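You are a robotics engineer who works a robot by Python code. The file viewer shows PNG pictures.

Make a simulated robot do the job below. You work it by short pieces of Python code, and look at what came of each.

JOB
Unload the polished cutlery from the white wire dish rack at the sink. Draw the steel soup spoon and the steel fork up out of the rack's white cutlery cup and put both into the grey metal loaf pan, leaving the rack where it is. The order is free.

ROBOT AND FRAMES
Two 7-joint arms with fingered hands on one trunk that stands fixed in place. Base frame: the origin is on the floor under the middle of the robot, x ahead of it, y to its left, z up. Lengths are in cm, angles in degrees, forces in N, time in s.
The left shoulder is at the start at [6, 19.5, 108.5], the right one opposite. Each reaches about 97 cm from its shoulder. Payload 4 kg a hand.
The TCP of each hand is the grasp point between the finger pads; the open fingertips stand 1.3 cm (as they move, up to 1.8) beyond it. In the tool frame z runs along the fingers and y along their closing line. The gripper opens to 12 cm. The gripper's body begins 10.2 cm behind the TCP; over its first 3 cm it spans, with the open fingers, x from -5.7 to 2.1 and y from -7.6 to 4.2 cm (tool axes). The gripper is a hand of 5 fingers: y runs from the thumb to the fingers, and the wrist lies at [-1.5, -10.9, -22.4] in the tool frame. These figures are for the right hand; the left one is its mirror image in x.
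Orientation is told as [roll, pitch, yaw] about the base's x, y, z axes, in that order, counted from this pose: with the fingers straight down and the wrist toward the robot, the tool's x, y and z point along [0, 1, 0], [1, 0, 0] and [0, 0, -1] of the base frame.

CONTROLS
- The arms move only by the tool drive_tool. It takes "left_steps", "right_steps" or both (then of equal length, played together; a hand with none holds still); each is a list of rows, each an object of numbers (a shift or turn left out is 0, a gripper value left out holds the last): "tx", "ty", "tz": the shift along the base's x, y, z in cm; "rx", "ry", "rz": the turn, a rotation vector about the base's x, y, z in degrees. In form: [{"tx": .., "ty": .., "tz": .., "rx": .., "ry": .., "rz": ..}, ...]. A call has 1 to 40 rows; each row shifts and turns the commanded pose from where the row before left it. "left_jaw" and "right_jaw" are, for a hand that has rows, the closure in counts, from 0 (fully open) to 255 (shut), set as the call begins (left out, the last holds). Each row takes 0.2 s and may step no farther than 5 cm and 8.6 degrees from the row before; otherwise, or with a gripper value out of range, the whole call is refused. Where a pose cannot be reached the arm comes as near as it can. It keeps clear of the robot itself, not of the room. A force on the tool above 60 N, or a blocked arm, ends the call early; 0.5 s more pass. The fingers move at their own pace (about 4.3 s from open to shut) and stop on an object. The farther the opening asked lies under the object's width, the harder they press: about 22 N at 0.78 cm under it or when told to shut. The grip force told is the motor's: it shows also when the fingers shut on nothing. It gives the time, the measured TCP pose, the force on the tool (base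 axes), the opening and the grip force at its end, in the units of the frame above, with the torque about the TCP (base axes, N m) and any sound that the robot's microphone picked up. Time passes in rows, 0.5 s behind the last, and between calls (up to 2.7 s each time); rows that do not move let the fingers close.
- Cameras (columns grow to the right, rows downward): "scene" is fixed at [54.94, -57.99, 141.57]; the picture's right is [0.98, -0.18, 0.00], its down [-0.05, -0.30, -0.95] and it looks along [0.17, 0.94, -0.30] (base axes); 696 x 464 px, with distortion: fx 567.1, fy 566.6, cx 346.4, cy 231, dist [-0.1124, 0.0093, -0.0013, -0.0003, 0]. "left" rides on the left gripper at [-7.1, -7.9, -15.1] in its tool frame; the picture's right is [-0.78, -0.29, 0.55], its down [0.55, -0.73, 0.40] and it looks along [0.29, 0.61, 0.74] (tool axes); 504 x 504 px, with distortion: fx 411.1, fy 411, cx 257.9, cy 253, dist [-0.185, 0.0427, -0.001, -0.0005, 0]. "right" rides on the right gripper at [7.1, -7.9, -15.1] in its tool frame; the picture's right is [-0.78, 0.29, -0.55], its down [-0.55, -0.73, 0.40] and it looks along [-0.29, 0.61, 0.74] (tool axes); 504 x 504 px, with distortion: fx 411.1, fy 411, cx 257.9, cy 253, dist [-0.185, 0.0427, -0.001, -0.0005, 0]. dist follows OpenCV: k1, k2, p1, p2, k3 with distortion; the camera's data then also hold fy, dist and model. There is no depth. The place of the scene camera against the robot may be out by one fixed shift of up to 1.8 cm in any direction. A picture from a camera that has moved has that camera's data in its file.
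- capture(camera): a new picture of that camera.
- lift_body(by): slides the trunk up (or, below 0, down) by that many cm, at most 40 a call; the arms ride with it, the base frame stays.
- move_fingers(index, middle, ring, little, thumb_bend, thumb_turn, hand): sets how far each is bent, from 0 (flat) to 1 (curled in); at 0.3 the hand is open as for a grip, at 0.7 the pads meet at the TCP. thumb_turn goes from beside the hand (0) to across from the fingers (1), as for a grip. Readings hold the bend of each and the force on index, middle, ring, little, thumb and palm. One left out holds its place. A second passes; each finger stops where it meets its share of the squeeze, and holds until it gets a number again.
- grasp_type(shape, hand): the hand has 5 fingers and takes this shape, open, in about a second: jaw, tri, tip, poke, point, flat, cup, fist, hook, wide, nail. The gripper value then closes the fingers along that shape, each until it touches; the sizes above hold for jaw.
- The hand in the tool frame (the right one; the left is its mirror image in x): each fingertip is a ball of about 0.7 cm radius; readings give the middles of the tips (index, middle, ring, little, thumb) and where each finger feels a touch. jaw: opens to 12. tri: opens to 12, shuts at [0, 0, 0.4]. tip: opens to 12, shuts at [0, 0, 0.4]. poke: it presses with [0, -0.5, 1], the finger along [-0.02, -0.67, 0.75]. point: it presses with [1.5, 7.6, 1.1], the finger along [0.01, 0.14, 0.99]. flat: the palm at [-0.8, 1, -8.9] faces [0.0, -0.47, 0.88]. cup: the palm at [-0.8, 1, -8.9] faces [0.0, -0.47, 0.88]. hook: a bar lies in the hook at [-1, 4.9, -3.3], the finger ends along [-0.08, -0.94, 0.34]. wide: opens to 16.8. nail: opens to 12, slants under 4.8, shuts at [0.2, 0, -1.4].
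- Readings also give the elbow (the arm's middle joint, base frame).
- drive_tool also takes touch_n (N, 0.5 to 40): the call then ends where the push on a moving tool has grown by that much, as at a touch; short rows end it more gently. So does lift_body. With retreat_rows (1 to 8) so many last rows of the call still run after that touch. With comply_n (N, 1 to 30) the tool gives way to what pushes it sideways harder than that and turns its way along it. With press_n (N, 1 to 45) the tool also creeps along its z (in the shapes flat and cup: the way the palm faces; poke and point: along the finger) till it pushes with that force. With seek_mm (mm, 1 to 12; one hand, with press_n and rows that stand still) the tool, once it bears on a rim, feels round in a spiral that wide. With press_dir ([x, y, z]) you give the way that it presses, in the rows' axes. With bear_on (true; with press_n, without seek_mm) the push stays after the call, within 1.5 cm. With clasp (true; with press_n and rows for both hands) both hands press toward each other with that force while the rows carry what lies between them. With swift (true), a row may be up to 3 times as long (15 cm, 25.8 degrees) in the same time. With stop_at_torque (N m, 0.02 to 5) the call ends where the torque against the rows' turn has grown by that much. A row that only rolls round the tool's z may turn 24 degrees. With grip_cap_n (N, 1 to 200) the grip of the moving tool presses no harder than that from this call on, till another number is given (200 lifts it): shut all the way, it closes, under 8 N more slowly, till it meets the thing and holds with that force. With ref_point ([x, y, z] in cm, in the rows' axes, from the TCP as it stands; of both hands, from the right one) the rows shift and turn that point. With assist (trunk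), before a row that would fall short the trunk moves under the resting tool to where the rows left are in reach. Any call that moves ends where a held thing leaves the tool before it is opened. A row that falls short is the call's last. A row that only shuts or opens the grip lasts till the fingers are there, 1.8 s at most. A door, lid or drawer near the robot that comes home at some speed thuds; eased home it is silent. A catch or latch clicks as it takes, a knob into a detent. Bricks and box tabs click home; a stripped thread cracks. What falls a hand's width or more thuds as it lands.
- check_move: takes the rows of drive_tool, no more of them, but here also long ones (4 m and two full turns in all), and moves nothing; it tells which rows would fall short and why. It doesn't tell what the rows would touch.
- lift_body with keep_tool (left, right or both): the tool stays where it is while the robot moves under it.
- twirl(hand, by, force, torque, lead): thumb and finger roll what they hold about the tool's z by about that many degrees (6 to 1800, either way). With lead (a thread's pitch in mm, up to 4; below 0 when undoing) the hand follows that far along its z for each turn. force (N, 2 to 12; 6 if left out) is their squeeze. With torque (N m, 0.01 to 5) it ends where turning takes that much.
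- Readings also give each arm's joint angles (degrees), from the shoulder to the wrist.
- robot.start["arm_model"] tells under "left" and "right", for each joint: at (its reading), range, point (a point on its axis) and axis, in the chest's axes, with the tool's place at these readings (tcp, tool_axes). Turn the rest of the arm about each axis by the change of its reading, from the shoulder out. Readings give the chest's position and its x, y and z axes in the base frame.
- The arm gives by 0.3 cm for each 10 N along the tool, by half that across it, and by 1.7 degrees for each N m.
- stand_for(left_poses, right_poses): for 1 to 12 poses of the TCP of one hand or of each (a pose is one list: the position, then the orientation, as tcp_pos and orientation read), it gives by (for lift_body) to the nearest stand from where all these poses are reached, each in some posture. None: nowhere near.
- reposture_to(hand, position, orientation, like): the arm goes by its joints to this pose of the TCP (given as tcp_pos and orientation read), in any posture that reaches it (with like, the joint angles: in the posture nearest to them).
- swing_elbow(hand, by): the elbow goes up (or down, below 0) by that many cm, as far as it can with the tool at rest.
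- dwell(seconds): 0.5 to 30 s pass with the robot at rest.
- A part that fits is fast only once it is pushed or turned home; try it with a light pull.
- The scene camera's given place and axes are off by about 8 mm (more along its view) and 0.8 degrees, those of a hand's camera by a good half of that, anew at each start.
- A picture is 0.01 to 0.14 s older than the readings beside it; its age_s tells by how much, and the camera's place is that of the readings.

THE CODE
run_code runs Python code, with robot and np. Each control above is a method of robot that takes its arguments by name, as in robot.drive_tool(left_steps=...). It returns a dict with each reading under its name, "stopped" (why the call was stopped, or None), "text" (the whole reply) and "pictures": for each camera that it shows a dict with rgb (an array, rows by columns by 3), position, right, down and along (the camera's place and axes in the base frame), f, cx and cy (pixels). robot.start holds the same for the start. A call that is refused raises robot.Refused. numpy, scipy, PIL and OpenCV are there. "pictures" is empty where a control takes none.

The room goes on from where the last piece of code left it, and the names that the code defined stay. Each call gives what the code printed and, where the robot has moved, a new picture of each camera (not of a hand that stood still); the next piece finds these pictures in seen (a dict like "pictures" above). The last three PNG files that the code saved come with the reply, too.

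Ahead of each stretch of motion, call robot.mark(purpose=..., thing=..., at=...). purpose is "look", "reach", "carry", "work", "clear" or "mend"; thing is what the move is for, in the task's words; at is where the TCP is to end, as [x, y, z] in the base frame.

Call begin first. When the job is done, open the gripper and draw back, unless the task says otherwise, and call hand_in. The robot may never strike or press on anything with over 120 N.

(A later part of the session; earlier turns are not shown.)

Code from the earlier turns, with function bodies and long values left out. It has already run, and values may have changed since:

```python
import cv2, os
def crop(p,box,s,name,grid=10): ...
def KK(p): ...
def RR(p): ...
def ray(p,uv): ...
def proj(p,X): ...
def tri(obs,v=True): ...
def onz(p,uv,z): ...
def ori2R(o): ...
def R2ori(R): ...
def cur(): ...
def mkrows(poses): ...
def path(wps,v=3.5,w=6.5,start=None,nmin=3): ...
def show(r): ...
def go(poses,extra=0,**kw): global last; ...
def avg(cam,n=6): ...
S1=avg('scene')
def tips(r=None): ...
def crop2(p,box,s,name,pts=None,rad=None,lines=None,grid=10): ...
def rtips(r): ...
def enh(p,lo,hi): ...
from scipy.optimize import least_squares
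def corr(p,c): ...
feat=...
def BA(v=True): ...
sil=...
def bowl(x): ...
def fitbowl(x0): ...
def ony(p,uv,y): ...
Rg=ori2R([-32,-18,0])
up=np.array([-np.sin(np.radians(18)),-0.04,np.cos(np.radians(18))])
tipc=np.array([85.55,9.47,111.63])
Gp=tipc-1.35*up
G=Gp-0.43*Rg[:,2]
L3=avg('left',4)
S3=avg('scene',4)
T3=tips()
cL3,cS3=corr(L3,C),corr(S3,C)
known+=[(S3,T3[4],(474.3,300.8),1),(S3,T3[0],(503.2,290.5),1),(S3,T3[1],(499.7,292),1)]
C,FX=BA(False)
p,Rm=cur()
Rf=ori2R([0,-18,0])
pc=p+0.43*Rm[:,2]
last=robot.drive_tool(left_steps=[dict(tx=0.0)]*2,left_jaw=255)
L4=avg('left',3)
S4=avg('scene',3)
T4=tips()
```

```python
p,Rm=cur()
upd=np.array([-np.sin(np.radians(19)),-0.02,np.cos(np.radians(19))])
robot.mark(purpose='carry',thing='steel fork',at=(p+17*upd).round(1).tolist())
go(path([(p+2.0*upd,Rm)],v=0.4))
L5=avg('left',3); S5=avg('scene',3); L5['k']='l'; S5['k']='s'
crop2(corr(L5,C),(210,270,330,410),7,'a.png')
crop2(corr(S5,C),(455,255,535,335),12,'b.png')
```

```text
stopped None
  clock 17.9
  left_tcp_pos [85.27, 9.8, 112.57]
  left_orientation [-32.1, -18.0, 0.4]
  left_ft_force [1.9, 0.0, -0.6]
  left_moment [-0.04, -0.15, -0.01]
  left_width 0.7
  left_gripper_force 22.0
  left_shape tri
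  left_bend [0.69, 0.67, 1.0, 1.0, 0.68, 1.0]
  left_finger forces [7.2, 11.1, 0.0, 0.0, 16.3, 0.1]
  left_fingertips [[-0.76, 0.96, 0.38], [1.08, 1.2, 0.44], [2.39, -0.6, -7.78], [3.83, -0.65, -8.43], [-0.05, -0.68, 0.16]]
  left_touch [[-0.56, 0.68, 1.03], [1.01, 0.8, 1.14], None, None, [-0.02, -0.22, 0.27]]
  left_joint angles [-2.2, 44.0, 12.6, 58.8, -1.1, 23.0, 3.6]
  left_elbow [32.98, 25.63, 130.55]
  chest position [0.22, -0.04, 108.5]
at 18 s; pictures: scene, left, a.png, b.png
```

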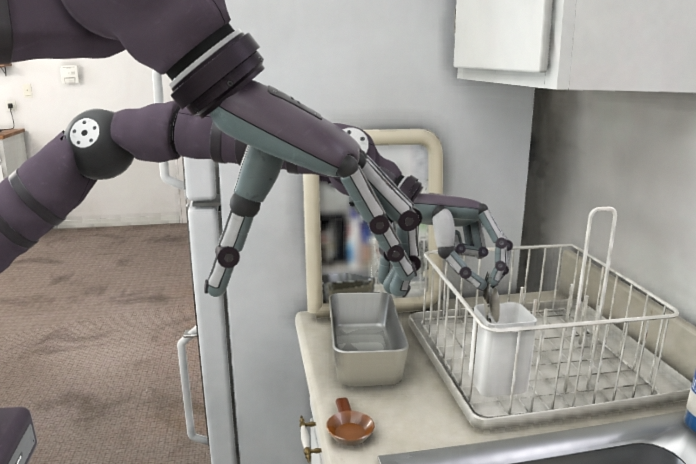

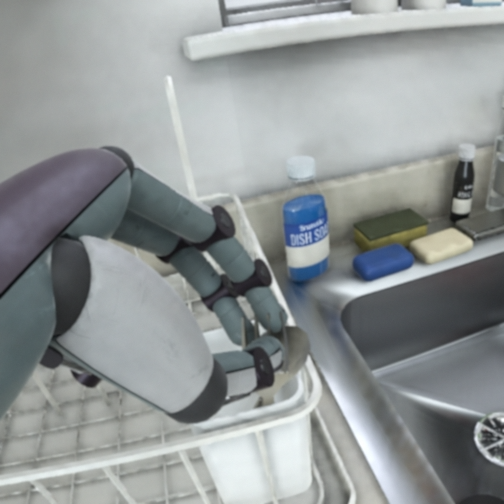

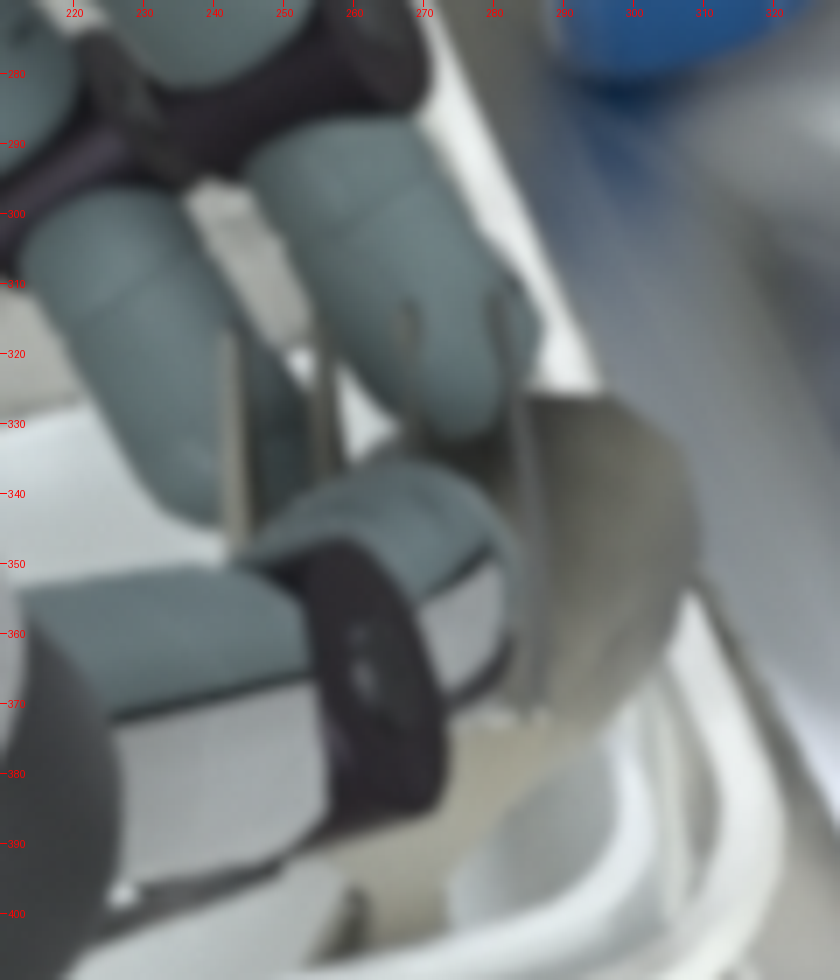

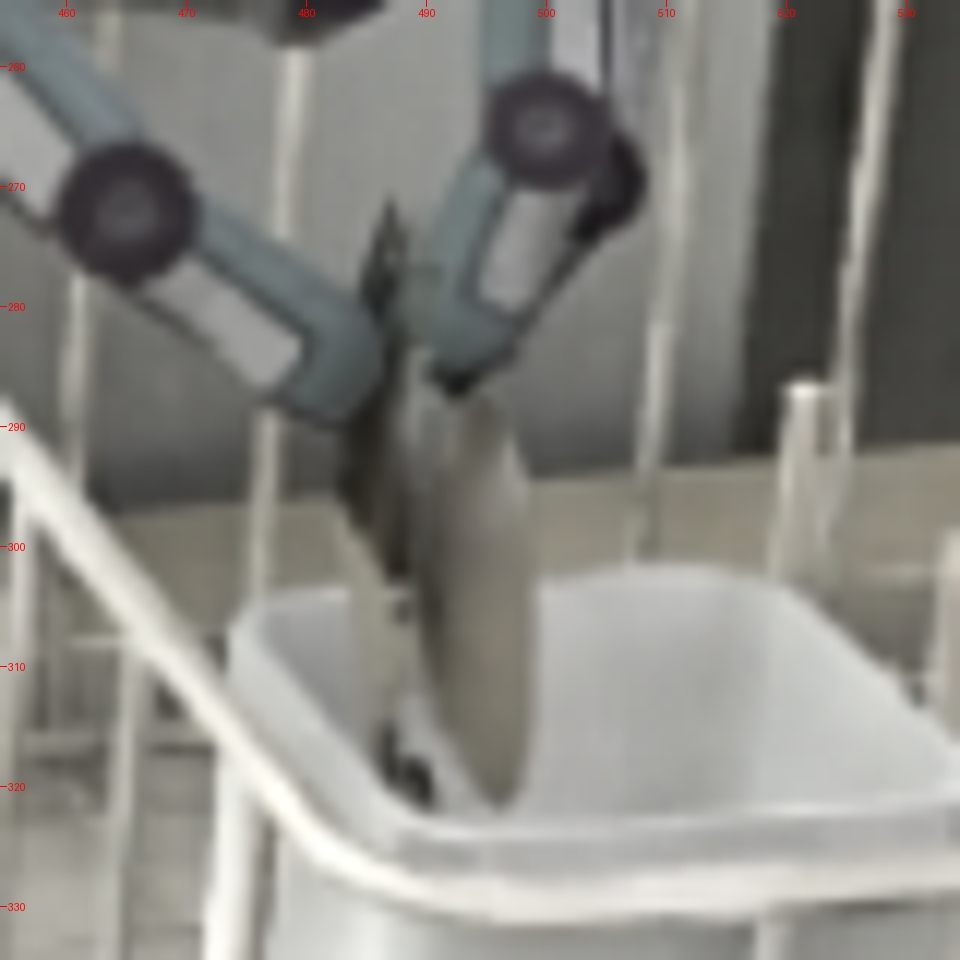

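```python
def track(pa,pb,uv,h=10,s=16):
    A=np.asarray(pa['rgb'],np.float32).mean(2);B=np.asarray(pb['rgb'],np.float32).mean(2)
    u,v=int(round(uv[0])),int(round(uv[1]))
    B=cv2.copyMakeBorder(B,40,40,40,40,cv2.BORDER_REPLICATE)
    t=cv2.resize(A[v-h:v+h+1,u-h:u+h+1],None,fx=4,fy=4,interpolation=cv2.INTER_CUBIC)
    w=cv2.resize(B[v+40-h-s:v+40+h+s+1,u+40-h-s:u+40+h+s+1],None,fx=4,fy=4,interpolation=cv2.INTER_CUBIC)
    m=cv2.matchTemplate(w,t,cv2.TM_CCOEFF_NORMED); _,mx,_,loc=cv2.minMaxLoc(m)
    return np.array(loc)/4-s,round(mx,2)
cS=corr(S1,C)
def rackshift(Sn):
    for uv,z in [((497,329),106.5),((428,254),106.2),((572,243),106.3),((679,310),106.4),((610,207),122),((478,419),93.5),((411,317),93.5)]:
        d,q=track(S1,Sn,uv,h=7,s=12); a=onz(cS,uv,z); print(uv,d,q,a,onz(cS,np.array(uv)+d,z)-a)
rackshift(S5)
crop2(enh(corr(L5,C),30,255),(180,290,340,504),5,'a.png')
```

```text
(497, 329) [-10.75   0.25] 0.94 [ 86.52   7.06 106.5 ] [-1.49  0.21  0.  ]
(428, 254) [-1.  1.] 0.76 [ 86.91  39.01 106.2 ] [-0.36 -0.51  0.  ]
(572, 243) [0.   1.25] 0.91 [118.02  40.14 106.3 ] [-0.44 -0.74  0.  ]
(679, 310) [-4.5   2.75] 0.73 [116.79   7.38 106.4 ] [-1.41 -0.69  0.  ]
(610, 207) [-8.    1.25] 0.95 [104.45  11.13 122.  ] [-1.63 -0.46  0.  ]
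(478, 419) [-0.75  0.25] 0.81 [84.14  5.13 93.5 ] [-0.13 -0.03  0.  ]
(411, 317) [-0.25  0.  ] 0.96 [84.  38.6 93.5] [-0.05  0.01  0.  ]
at 18 s; pictures: a.png
```

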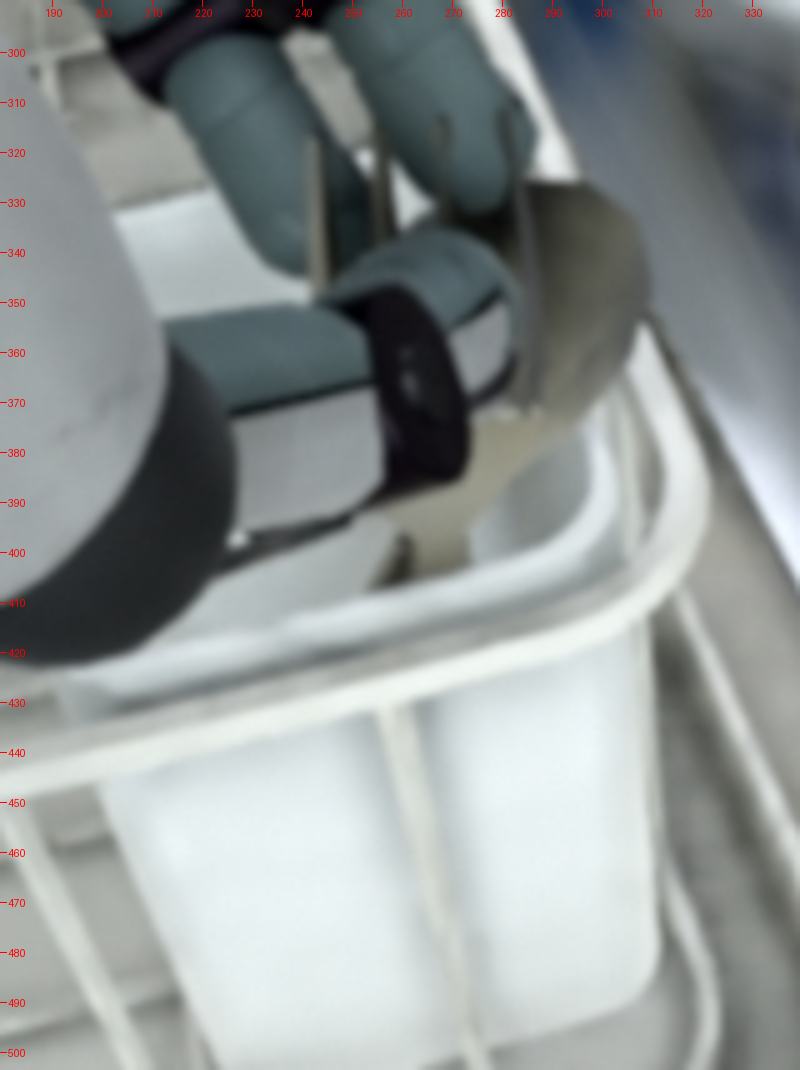

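```python
p,Rm=cur()
ps=path([(p+[-1.0,0.2,-0.2],ori2R([-32,-34,0]))],v=0.5,w=2.5)
print(robot.check_move(left_steps=mkrows(ps))['text'],len(ps))
```

```text
every row is in reach
left fingertips at the last pose, as now bent (base frame): [[84.9, 9.1, 112.9], [85.7, 10.7, 112.1], [80.8, 16.2, 116.5], [80.8, 17.7, 116.2], [83.7, 9.9, 111.8]] 10
at 18 s; pictures: scene
```

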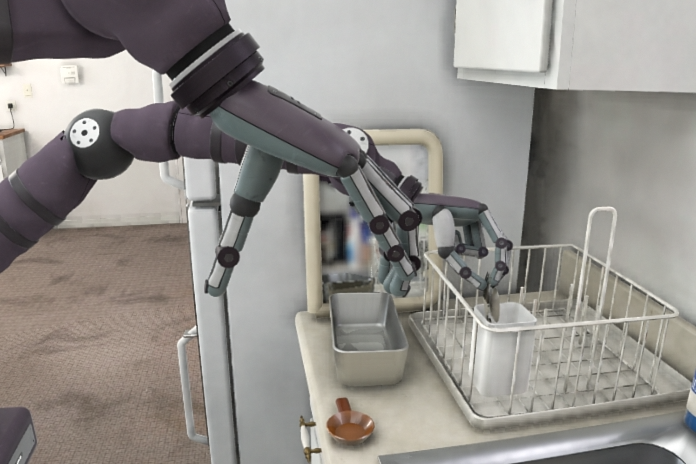

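```python
p,Rm=cur()
tgt=p+[-0.15,0.1,0]
robot.mark(purpose='mend',thing='steel fork',at=tgt.round(1).tolist())
go(path([(tgt,ori2R([-32,-33,0]))],v=0.5,w=2.5),grip_cap_n=10)
def snap(n=3,boxL=(190,270,350,450),boxS=(450,250,550,340),sL=5,sS=10):
    Ln=avg('left',n); Sn=avg('scene',n); Ln['k']='l'; Sn['k']='s'
    crop2(corr(Ln,C),boxL,sL,'a.png'); crop2(corr(Sn,C),boxS,sS,'b.png'); return Ln,Sn
L6,S6=snap(); rackshift(S6)
```

```text
stopped None
  clock 20.3
  left_tcp_pos [84.94, 9.91, 112.62]
  left_orientation [-32.0, -32.8, 0.0]
  left_ft_force [0.2, -0.2, -0.2]
  left_moment [0.04, 0.05, 0.02]
  left_width 0.55
  left_gripper_force 10.3
  left_shape tri
  left_bend [0.69, 0.68, 1.0, 1.0, 0.68, 1.0]
  left_finger forces [2.6, 5.8, 0.0, 0.1, 8.6, 0.1]
  left_fingertips [[-0.93, 0.84, 0.54], [0.87, 0.91, 0.35], [2.39, -0.6, -7.78], [3.83, -0.65, -8.43], [-0.16, -0.9, 0.27]]
  left_touch [[-0.96, 0.33, 0.34], [0.51, 0.73, 1.03], None, None, [-0.19, -0.36, 0.48]]
  left_joint angles [9.8, 40.8, 28.2, 73.1, 1.6, 2.6, -13.2]
  left_elbow [31.36, 30.59, 130.85]
  chest position [0.2, -0.02, 108.5]
(497, 329) [-10.75   0.25] 0.92 [ 86.52   7.06 106.5 ] [-1.49  0.21  0.  ]
(428, 254) [-4.5 -1. ] 0.71 [ 86.91  39.01 106.2 ] [-0.67  0.69  0.  ]
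(572, 243) [0.25 1.25] 0.89 [118.02  40.14 106.3 ] [-0.39 -0.74  0.  ]
(679, 310) [-4.25  2.75] 0.74 [116.79   7.38 106.4 ] [-1.37 -0.7   0.  ]
(610, 207) [-8.    1.25] 0.96 [104.45  11.13 122.  ] [-1.63 -0.46  0.  ]
(478, 419) [-0.75  0.25] 0.82 [84.14  5.13 93.5 ] [-0.13 -0.03  0.  ]
(411, 317) [0. 0.] 0.94 [84.  38.6 93.5] [0. 0. 0.]
at 20 s; pictures: scene, left, a.png, b.png
```

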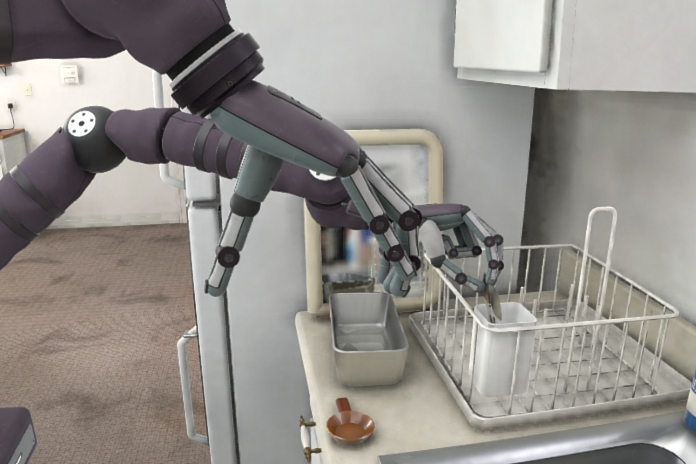

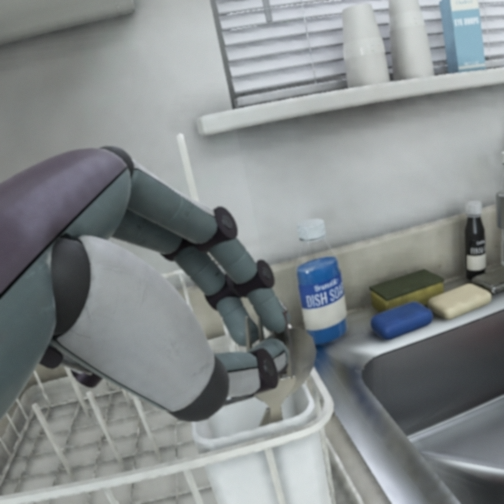

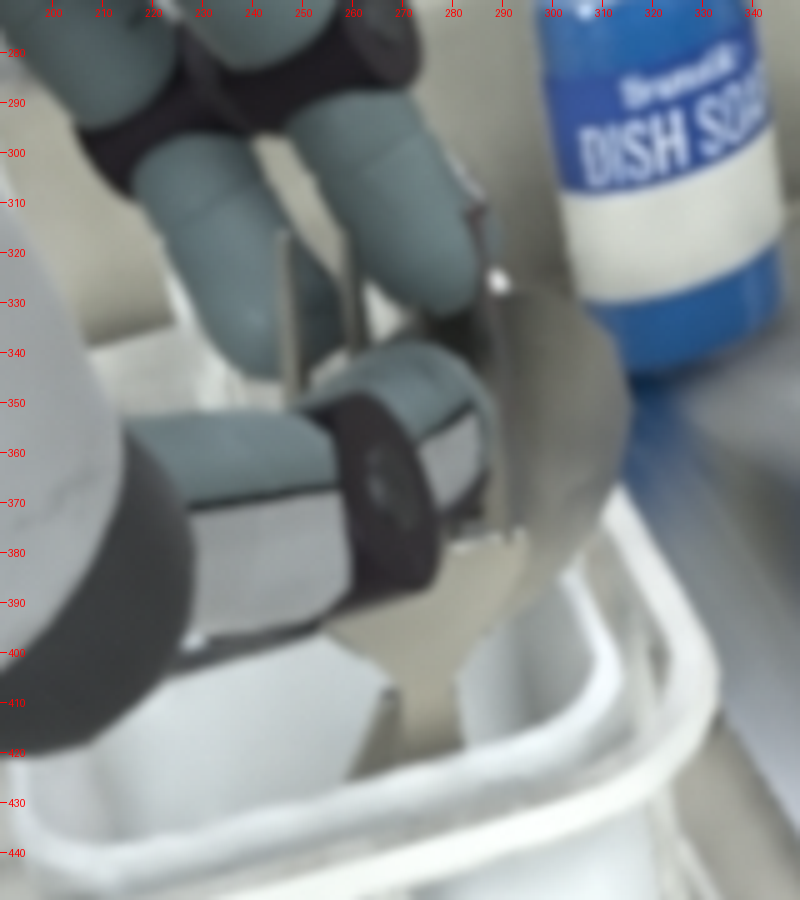

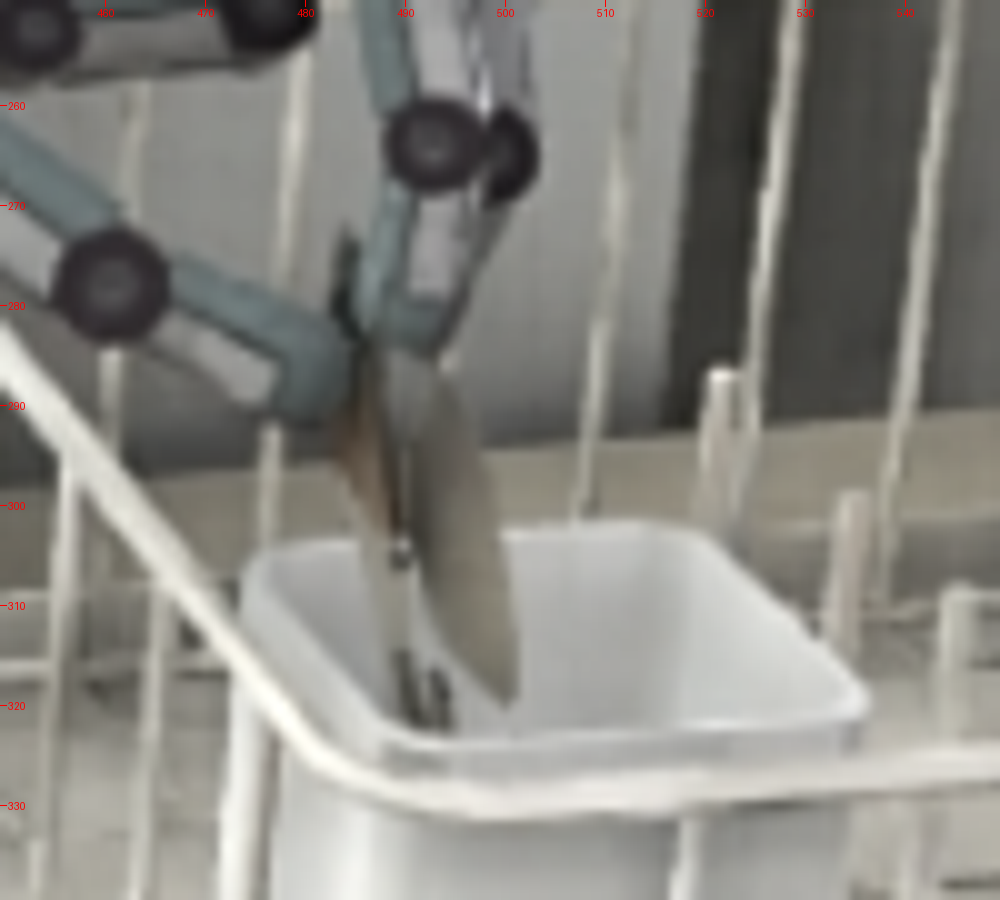

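```python
robot.mark(purpose='mend',thing='steel fork',at=cur()[0].round(1).tolist())
last=robot.move_fingers(hand='left',index=0.73,middle=0.62); show(last)
L7,S7=snap()
```

```text
stopped None
  clock 21.3
  left_tcp_pos [84.97, 9.96, 112.67]
  left_orientation [-32.0, -32.8, 0.2]
  left_ft_force [0.0, -0.6, -1.9]
  left_mean force [0.33, 0.0, -0.78]
  left_moment [0.05, 0.01, 0.01]
  left_width 0.23
  left_gripper_force 5.3
  left_shape fingers
  left_bend [0.69, 0.63, 1.0, 1.0, 0.72, 1.0]
  left_finger forces [4.9, 0.0, 0.1, 0.0, 5.2, 0.0]
  left_fingertips [[-0.76, 0.8, 0.49], [0.86, 1.86, 0.3], [2.39, -0.6, -7.78], [3.83, -0.65, -8.43], [0.06, -0.58, 0.19]]
  left_touch [[-0.62, 0.53, 0.38], None, None, None, [-0.01, -0.16, 0.51]]
  left_joint angles [9.8, 40.8, 28.1, 72.9, 1.6, 2.8, -13.1]
  left_elbow [31.77, 30.5, 130.79]
  chest position [0.2, -0.02, 108.5]
at 21 s; pictures: scene, left, a.png, b.png
```

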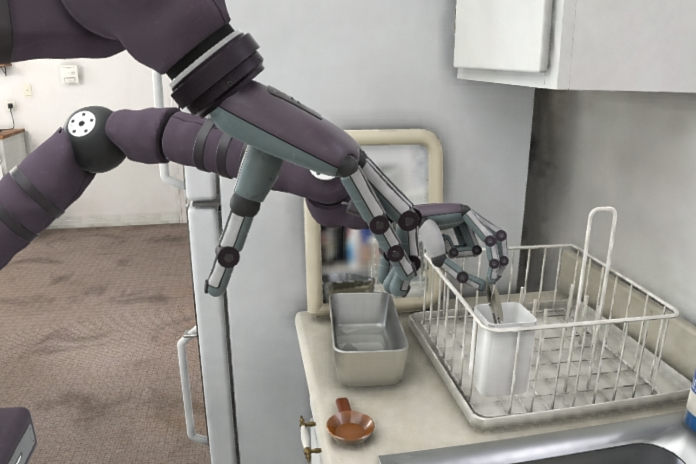

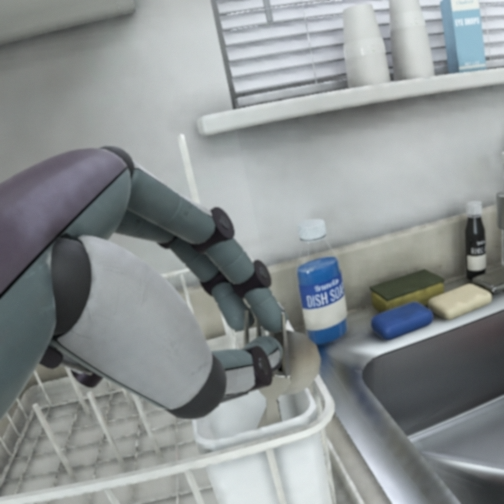

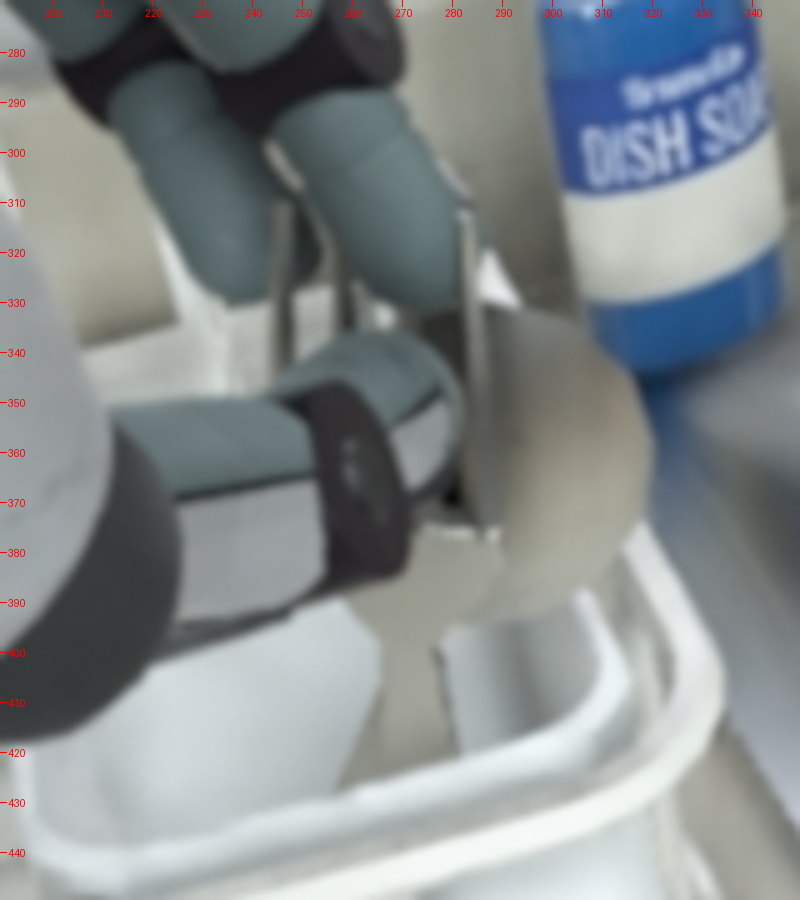

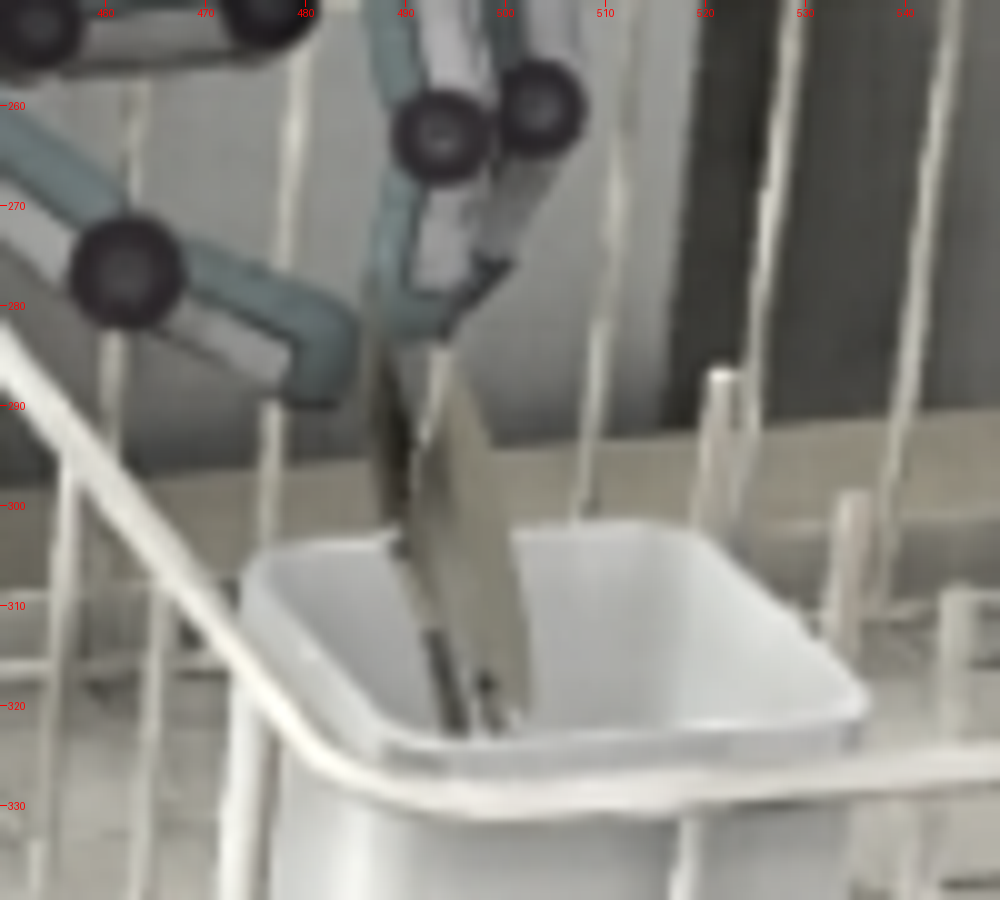

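```python
p,Rm=cur()
upd=np.array([-np.sin(np.radians(16)),0.0,np.cos(np.radians(16))])
robot.mark(purpose='carry',thing='steel fork',at=(p+2*upd).round(1).tolist())
go(path([(p+2.0*upd,Rm)],v=0.6))
L8,S8=snap()
```

```text
stopped None
  clock 22.9
  left_tcp_pos [84.34, 9.9, 114.56]
  left_orientation [-32.0, -32.8, 0.1]
  left_ft_force [-0.1, 0.5, -2.6]
  left_moment [0.0, 0.02, 0.01]
  left_width 0.23
  left_gripper_force 5.4
  left_shape fingers
  left_bend [0.69, 0.63, 1.0, 1.0, 0.72, 1.0]
  left_finger forces [4.8, 0.0, 0.0, 0.0, 5.1, 0.1]
  left_fingertips [[-0.76, 0.8, 0.49], [0.86, 1.86, 0.3], [2.39, -0.6, -7.78], [3.83, -0.65, -8.43], [0.2, -0.58, 0.27]]
  left_touch [[-0.51, 0.58, 0.57], None, None, None, [-0.04, -0.08, 0.55]]
  left_joint angles [8.2, 38.6, 26.4, 73.1, 2.2, 4.1, -11.8]
  left_elbow [30.58, 30.1, 131.49]
  chest position [0.2, -0.03, 108.5]
at 23 s; pictures: scene, left, a.png, b.png
```

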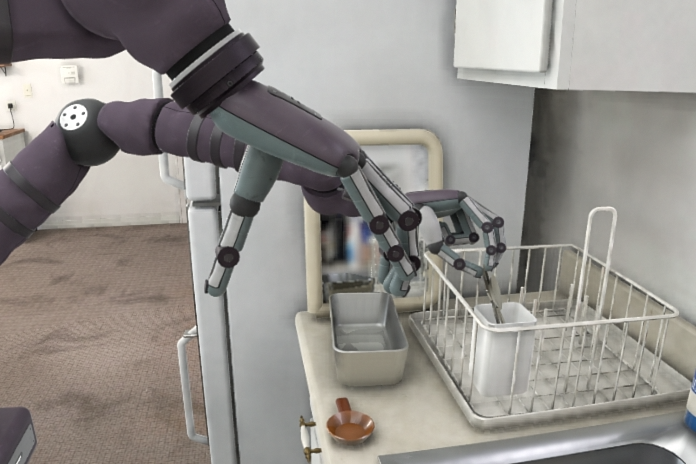

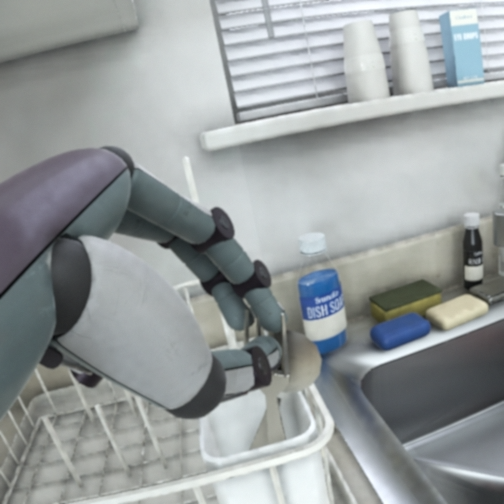

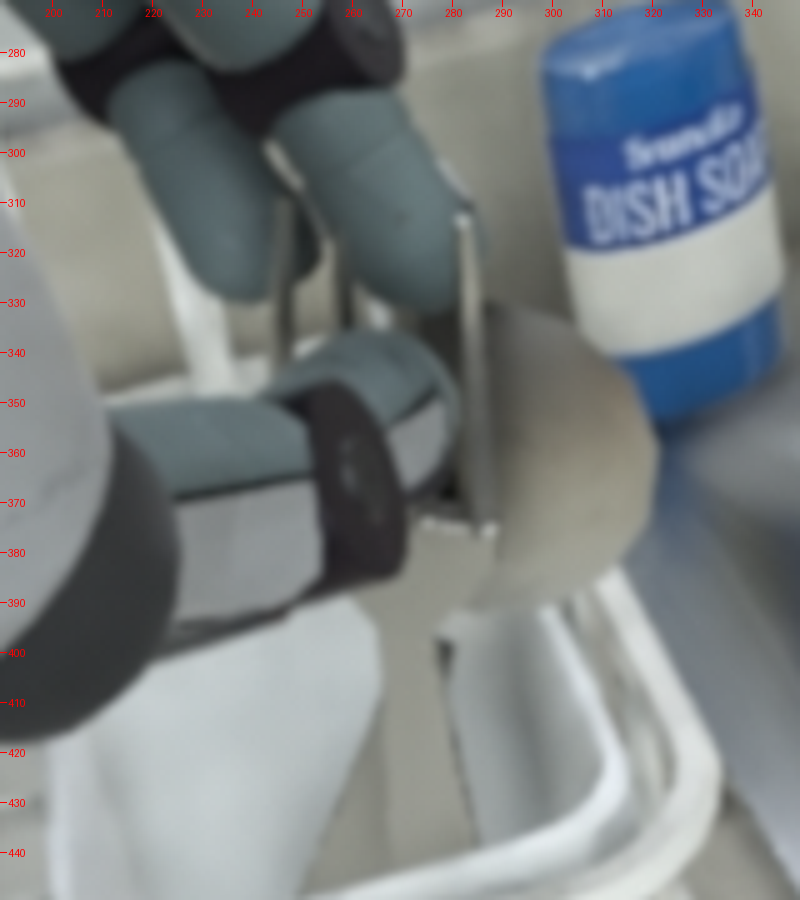

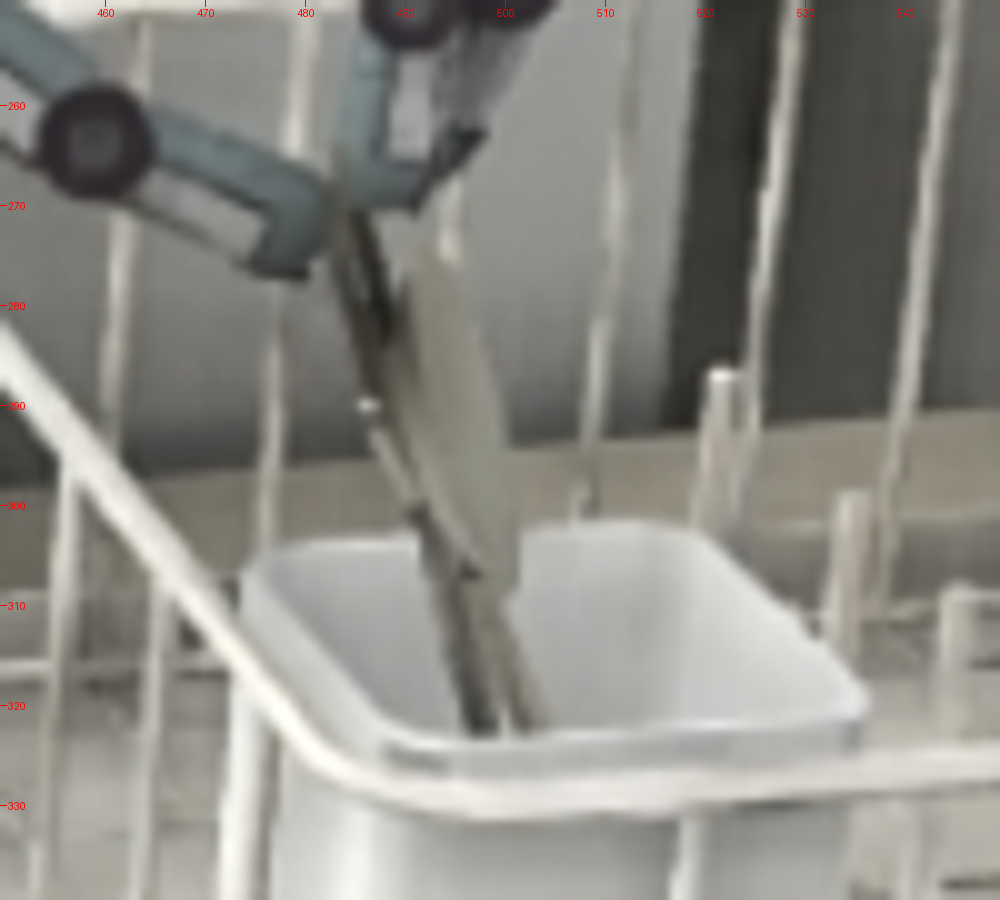

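```python
S8=avg('scene',12); S8['k']='s'; L8=avg('left',8); L8['k']='l'
r=robot.capture(camera='scene'); print(r['text'])
crop2(enh(S8,60,200),(466,252,520,328),14,'a.png',grid=5)
D=dict(S8); A=np.asarray(S8['rgb']); Bg=np.asarray(S1['rgb']); g=A[200:240,520:].mean()/Bg[200:240,520:].mean()
D['rgb']=np.clip(128+3*(A-Bg*g),0,255); crop2(D,(466,252,520,328),14,'b.png',grid=5)
crop2(enh(L8,40,220),(230,295,335,460),7,'c.png')
```

```text
taken
at 23 s; pictures: a.png, b.png, c.png
```

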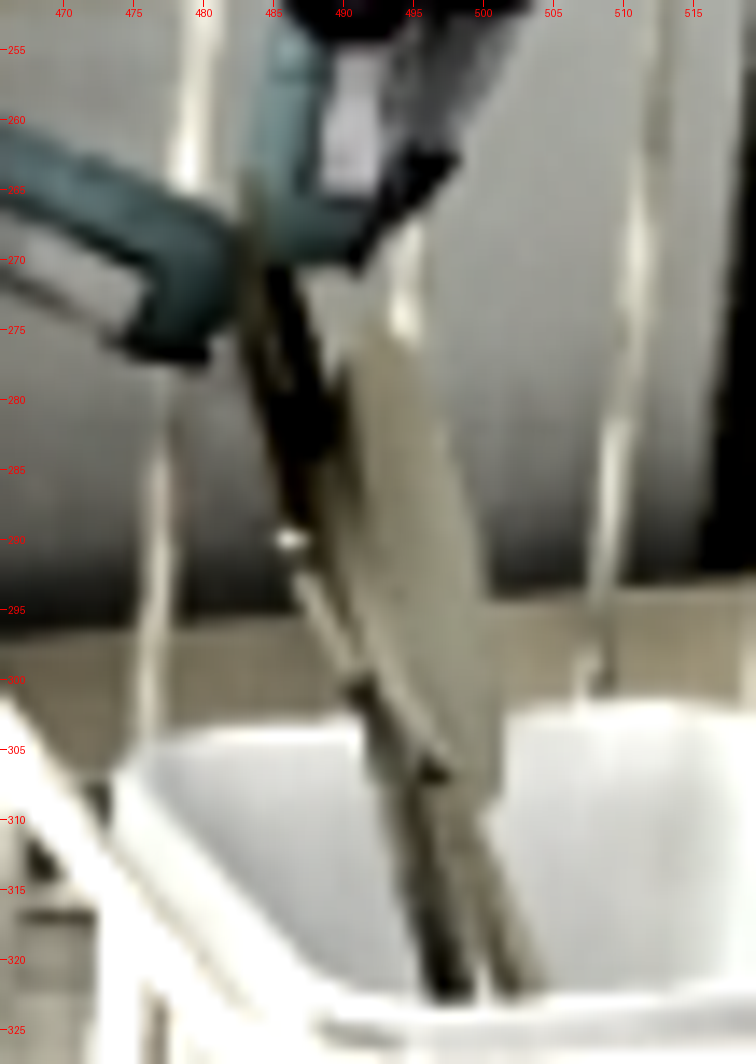

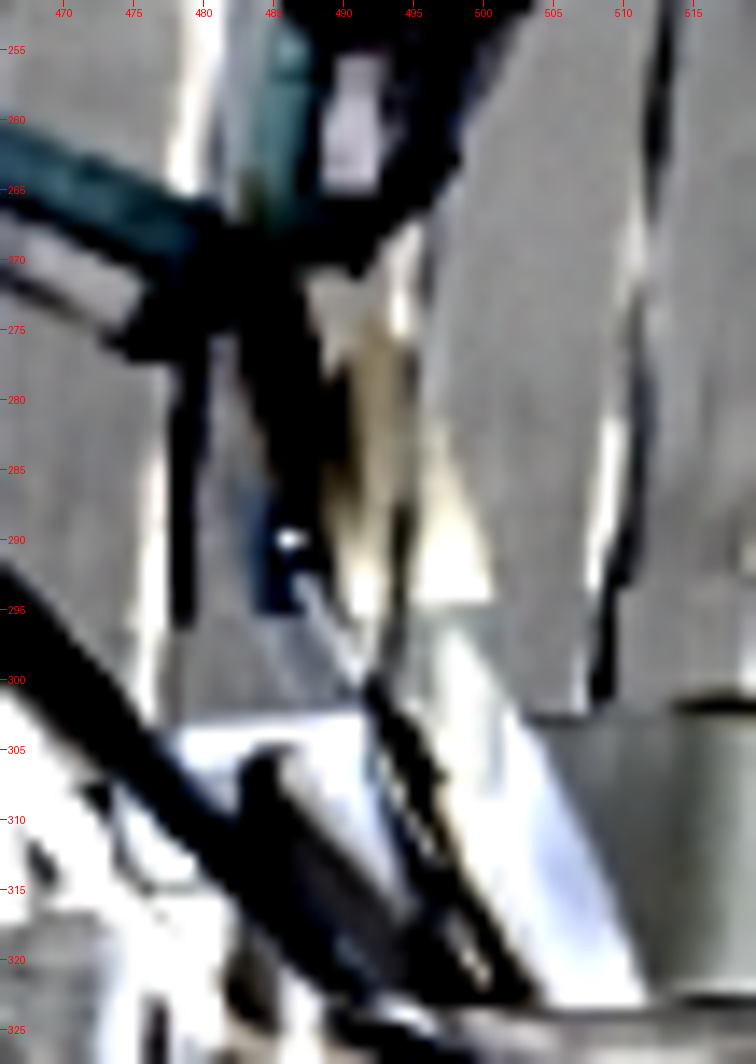

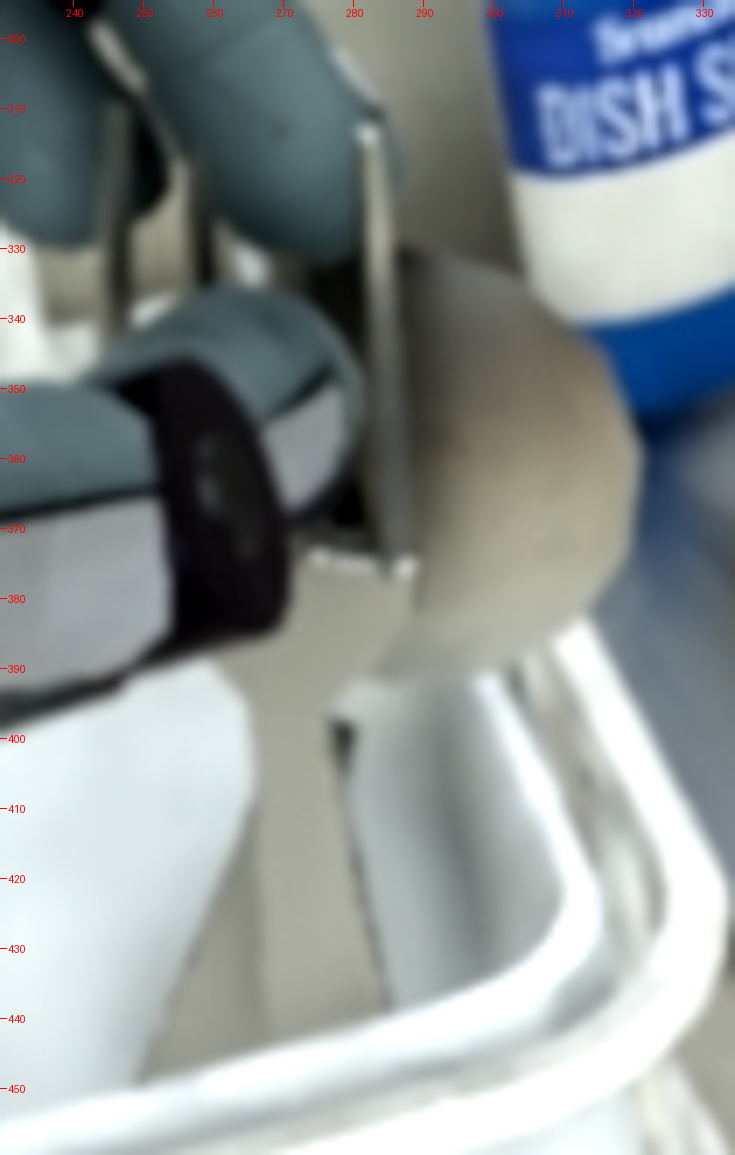

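```python
sil0=sil
def fitbowl2(sil_,x0,shape=(3.02,1.8,-.8,.03)):
    cams={k:corr(p,C) for k,(p,_) in sil_.items()}
    def res(x):
        Pn=np.vstack(bowl(x)); r=list((x[6:10]-shape)/np.array([.12,.1,.1,.05]))
        for i,(k,(p,pts)) in enumerate(sil_.items()):
            h=cv2.convexHull(((proj(cams[k],Pn)+x[10+2*i:12+2*i]-pts[0])).astype(np.float32))
            r+=[cv2.pointPolygonTest(h,(float(u-pts[0][0]),float(v-pts[0][1])),True)/.6 for u,v in pts]
        return np.r_[r,x[10:]/.7]
    def jac(x):
        return np.array([(res(x+h)-res(x-h))/(2*h.max()) for h in np.diag([.01]*3+[.2]*3+[.01]*4+[.05]*(len(x)-10))]).T
    return least_squares(res,np.r_[x0,shape,np.zeros(2*len(sil_))],jac=jac,loss='soft_l1',max_nfev=60)
s8={'L':(L8,[(268,332),(287,329),(304,334),(316,345),(321.5,360),(319.5,373),(312,384),(299,391)]),
    'S':(S8,[(490,271),(493.5,274),(496,279),(498.5,287),(500.5,295),(501.5,303),(501,308.5),(488.5,285),(491,295),(496,305)])}
o=fitbowl2(s8,[86,8.3,111.5,-20,15,-15]); print(o.cost,o.x)
Bw=bowl(o.x); p,Rm=cur(); print(Bw[0][::3]); print('tool');print(((Bw[0]-p)@Rm)[[44,46,0,2,4,6,8,10,12]]); print(tips())
cS8,cL8=corr(S8,C),corr(L8,C)
def plane(p,a,b):
    o,d1=ray(p,a);_,d2=ray(p,b);n=np.cross(d1,d2);return o,n/np.linalg.norm(n)
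def onpl(p,uv,pl):
    o,d=ray(p,uv);return o+d*((pl[0]-o)@pl[1])/(d@pl[1])
pl=plane(cS8,(492.5,303),(497.5,321)); a,b=onpl(cL8,(272,407),pl),onpl(cL8,(276,440),pl); print('fork handle',a,b,(b-a)/np.linalg.norm(b-a))
pl=plane(cS8,(497.5,308),(502.5,322)); a,b=onpl(cL8,(272,410),pl),onpl(cL8,(255,448),pl); print('spoon handle',a,b,(b-a)/np.linalg.norm(b-a))
print('cup inner corners',[onz(cL8,uv,106.9) for uv in [(306,431),(213,458)]],[onz(cS8,uv,106.9) for uv in [(476,306),(491,322),(534,319),(517,303)]])
crop2(enh(cS8,60,200),(466,252,520,328),10,'a.png',lines=Bw[:3],grid=5)
crop2(enh(cL8,40,220),(190,295,345,480),5,'b.png',lines=Bw[:3])
```

```text
3.350064963974547 [ 86.39   8.43 111.73  -2.45 -17.51 -13.23   2.67   1.82  -0.77   0.01
   0.01  -0.01  -0.04  -0.13]
[[ 85.81   9.24 114.21]
 [ 85.93   9.83 113.83]
 [ 86.12  10.22 113.12]
 [ 86.35  10.33 112.21]
 [ 86.59  10.16 111.22]
 [ 86.8    9.73 110.31]
 [ 86.94   9.1  109.62]
 [ 87.     8.36 109.25]
 [ 86.97   7.63 109.26]
 [ 86.85   7.02 109.65]
 [ 86.66   6.63 110.35]
 [ 86.42   6.52 111.26]
 [ 86.19   6.7  112.25]
 [ 85.98   7.15 113.15]
 [ 85.84   7.79 113.84]
 [ 85.77   8.52 114.22]
 [ 85.81   9.24 114.21]]
tool
[[-0.78  0.98  1.83]
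 [-0.42  1.04  1.48]
 [ 0.01  1.04  1.28]
 [ 0.48  0.99  1.24]
 [ 0.96  0.87  1.38]
 [ 1.42  0.72  1.68]
 [ 1.82  0.52  2.11]
 [ 2.14  0.31  2.66]
 [ 2.35  0.08  3.28]]
[[ 85.02   9.   114.98]
 [ 86.29  10.47 114.97]
 [ 80.94  16.04 118.72]
 [ 81.01  17.61 118.51]
 [ 84.03   9.93 113.96]]
fork handle [ 86.91   9.7  108.78] [ 88.34   9.8  104.89] [ 0.35  0.02 -0.94]
spoon handle [ 87.82   9.65 107.81] [ 90.49  11.19 102.71] [ 0.45  0.26 -0.86]
cup inner corners [array([ 86.19,   8.18, 106.9 ]), array([ 86.35,  13.73, 106.9 ])] [array([ 86.19,  13.87, 106.9 ]), array([ 86.22,   8.48, 106.9 ]), array([ 92.64,   8.2 , 106.9 ]), array([ 92.72,  13.73, 106.9 ])]
at 23 s; pictures: a.png, b.png
```

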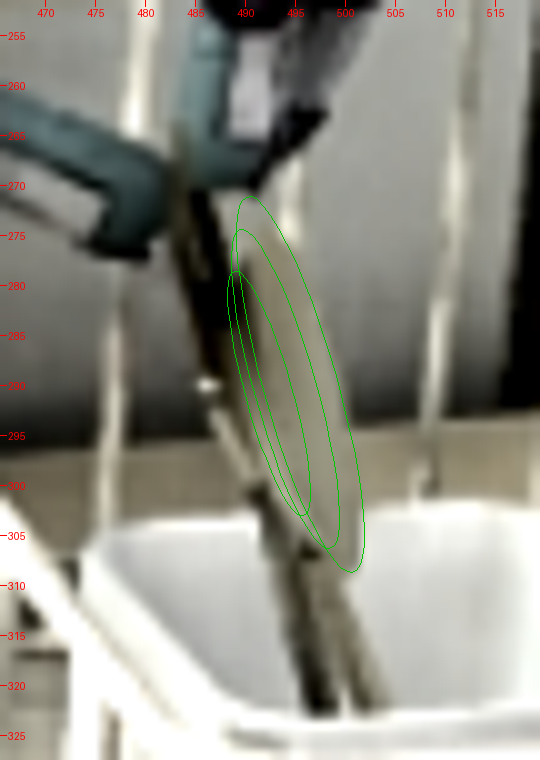

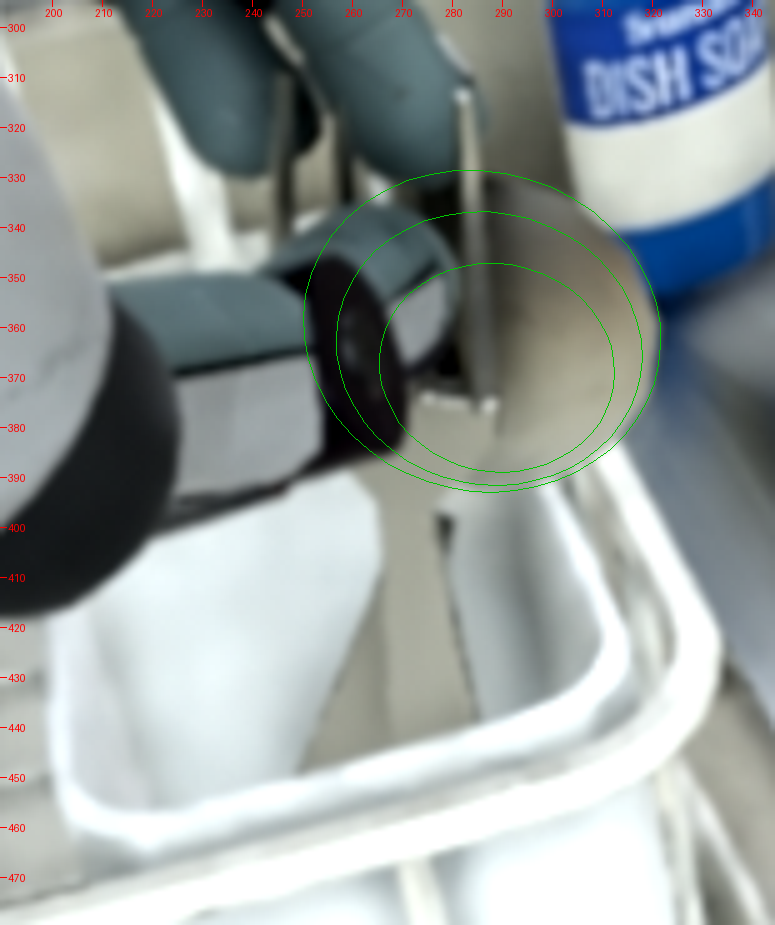

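```python
robot.mark(purpose='mend',thing='steel fork',at=cur()[0].round(1).tolist())
last=robot.move_fingers(hand='left',middle=0.73); show(last); print([l for l in last['text'].split('\n') if not l.startswith(('left','right'))])
L9,S9=snap(boxS=(450,240,550,340),sS=9)
```

```text
stopped None
  clock 23.7
  left_tcp_pos [84.35, 9.89, 114.59]
  left_orientation [-32.0, -32.8, 0.2]
  left_ft_force [-0.2, -1.1, -1.0]
  left_mean force [-0.14, 0.08, -0.49]
  left_moment [-0.02, 0.01, 0.01]
  left_width 0.23
  left_gripper_force 6.8
  left_shape fingers
  left_bend [0.69, 0.69, 1.0, 1.0, 0.72, 1.0]
  left_finger forces [4.2, 2.0, 0.1, 0.0, 6.6, 0.1]
  left_fingertips [[-0.79, 0.78, 0.4], [1.1, 1.14, 0.25], [2.39, -0.6, -7.78], [3.83, -0.65, -8.43], [0.07, -0.68, 0.3]]
  left_touch [[-0.77, 0.42, 0.27], [1.01, 0.52, 0.06], None, None, [0.0, -0.1, 0.41]]
  left_joint angles [8.2, 38.6, 26.4, 73.1, 2.2, 4.1, -11.8]
  left_elbow [30.58, 30.1, 131.49]
  chest position [0.2, -0.02, 108.5]
['clock: 23.7', 'trunk travel left (down, up): [-50.7, 8.3]', 'chest position: [0.2, -0.02, 108.5]', 'chest axes: [[1.0, 0.0, -0.0022], [0.0, 1.0, -0.0001], [0.0022, 0.0001, 1.0]]']
at 24 s; pictures: scene, a.png, b.png
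```

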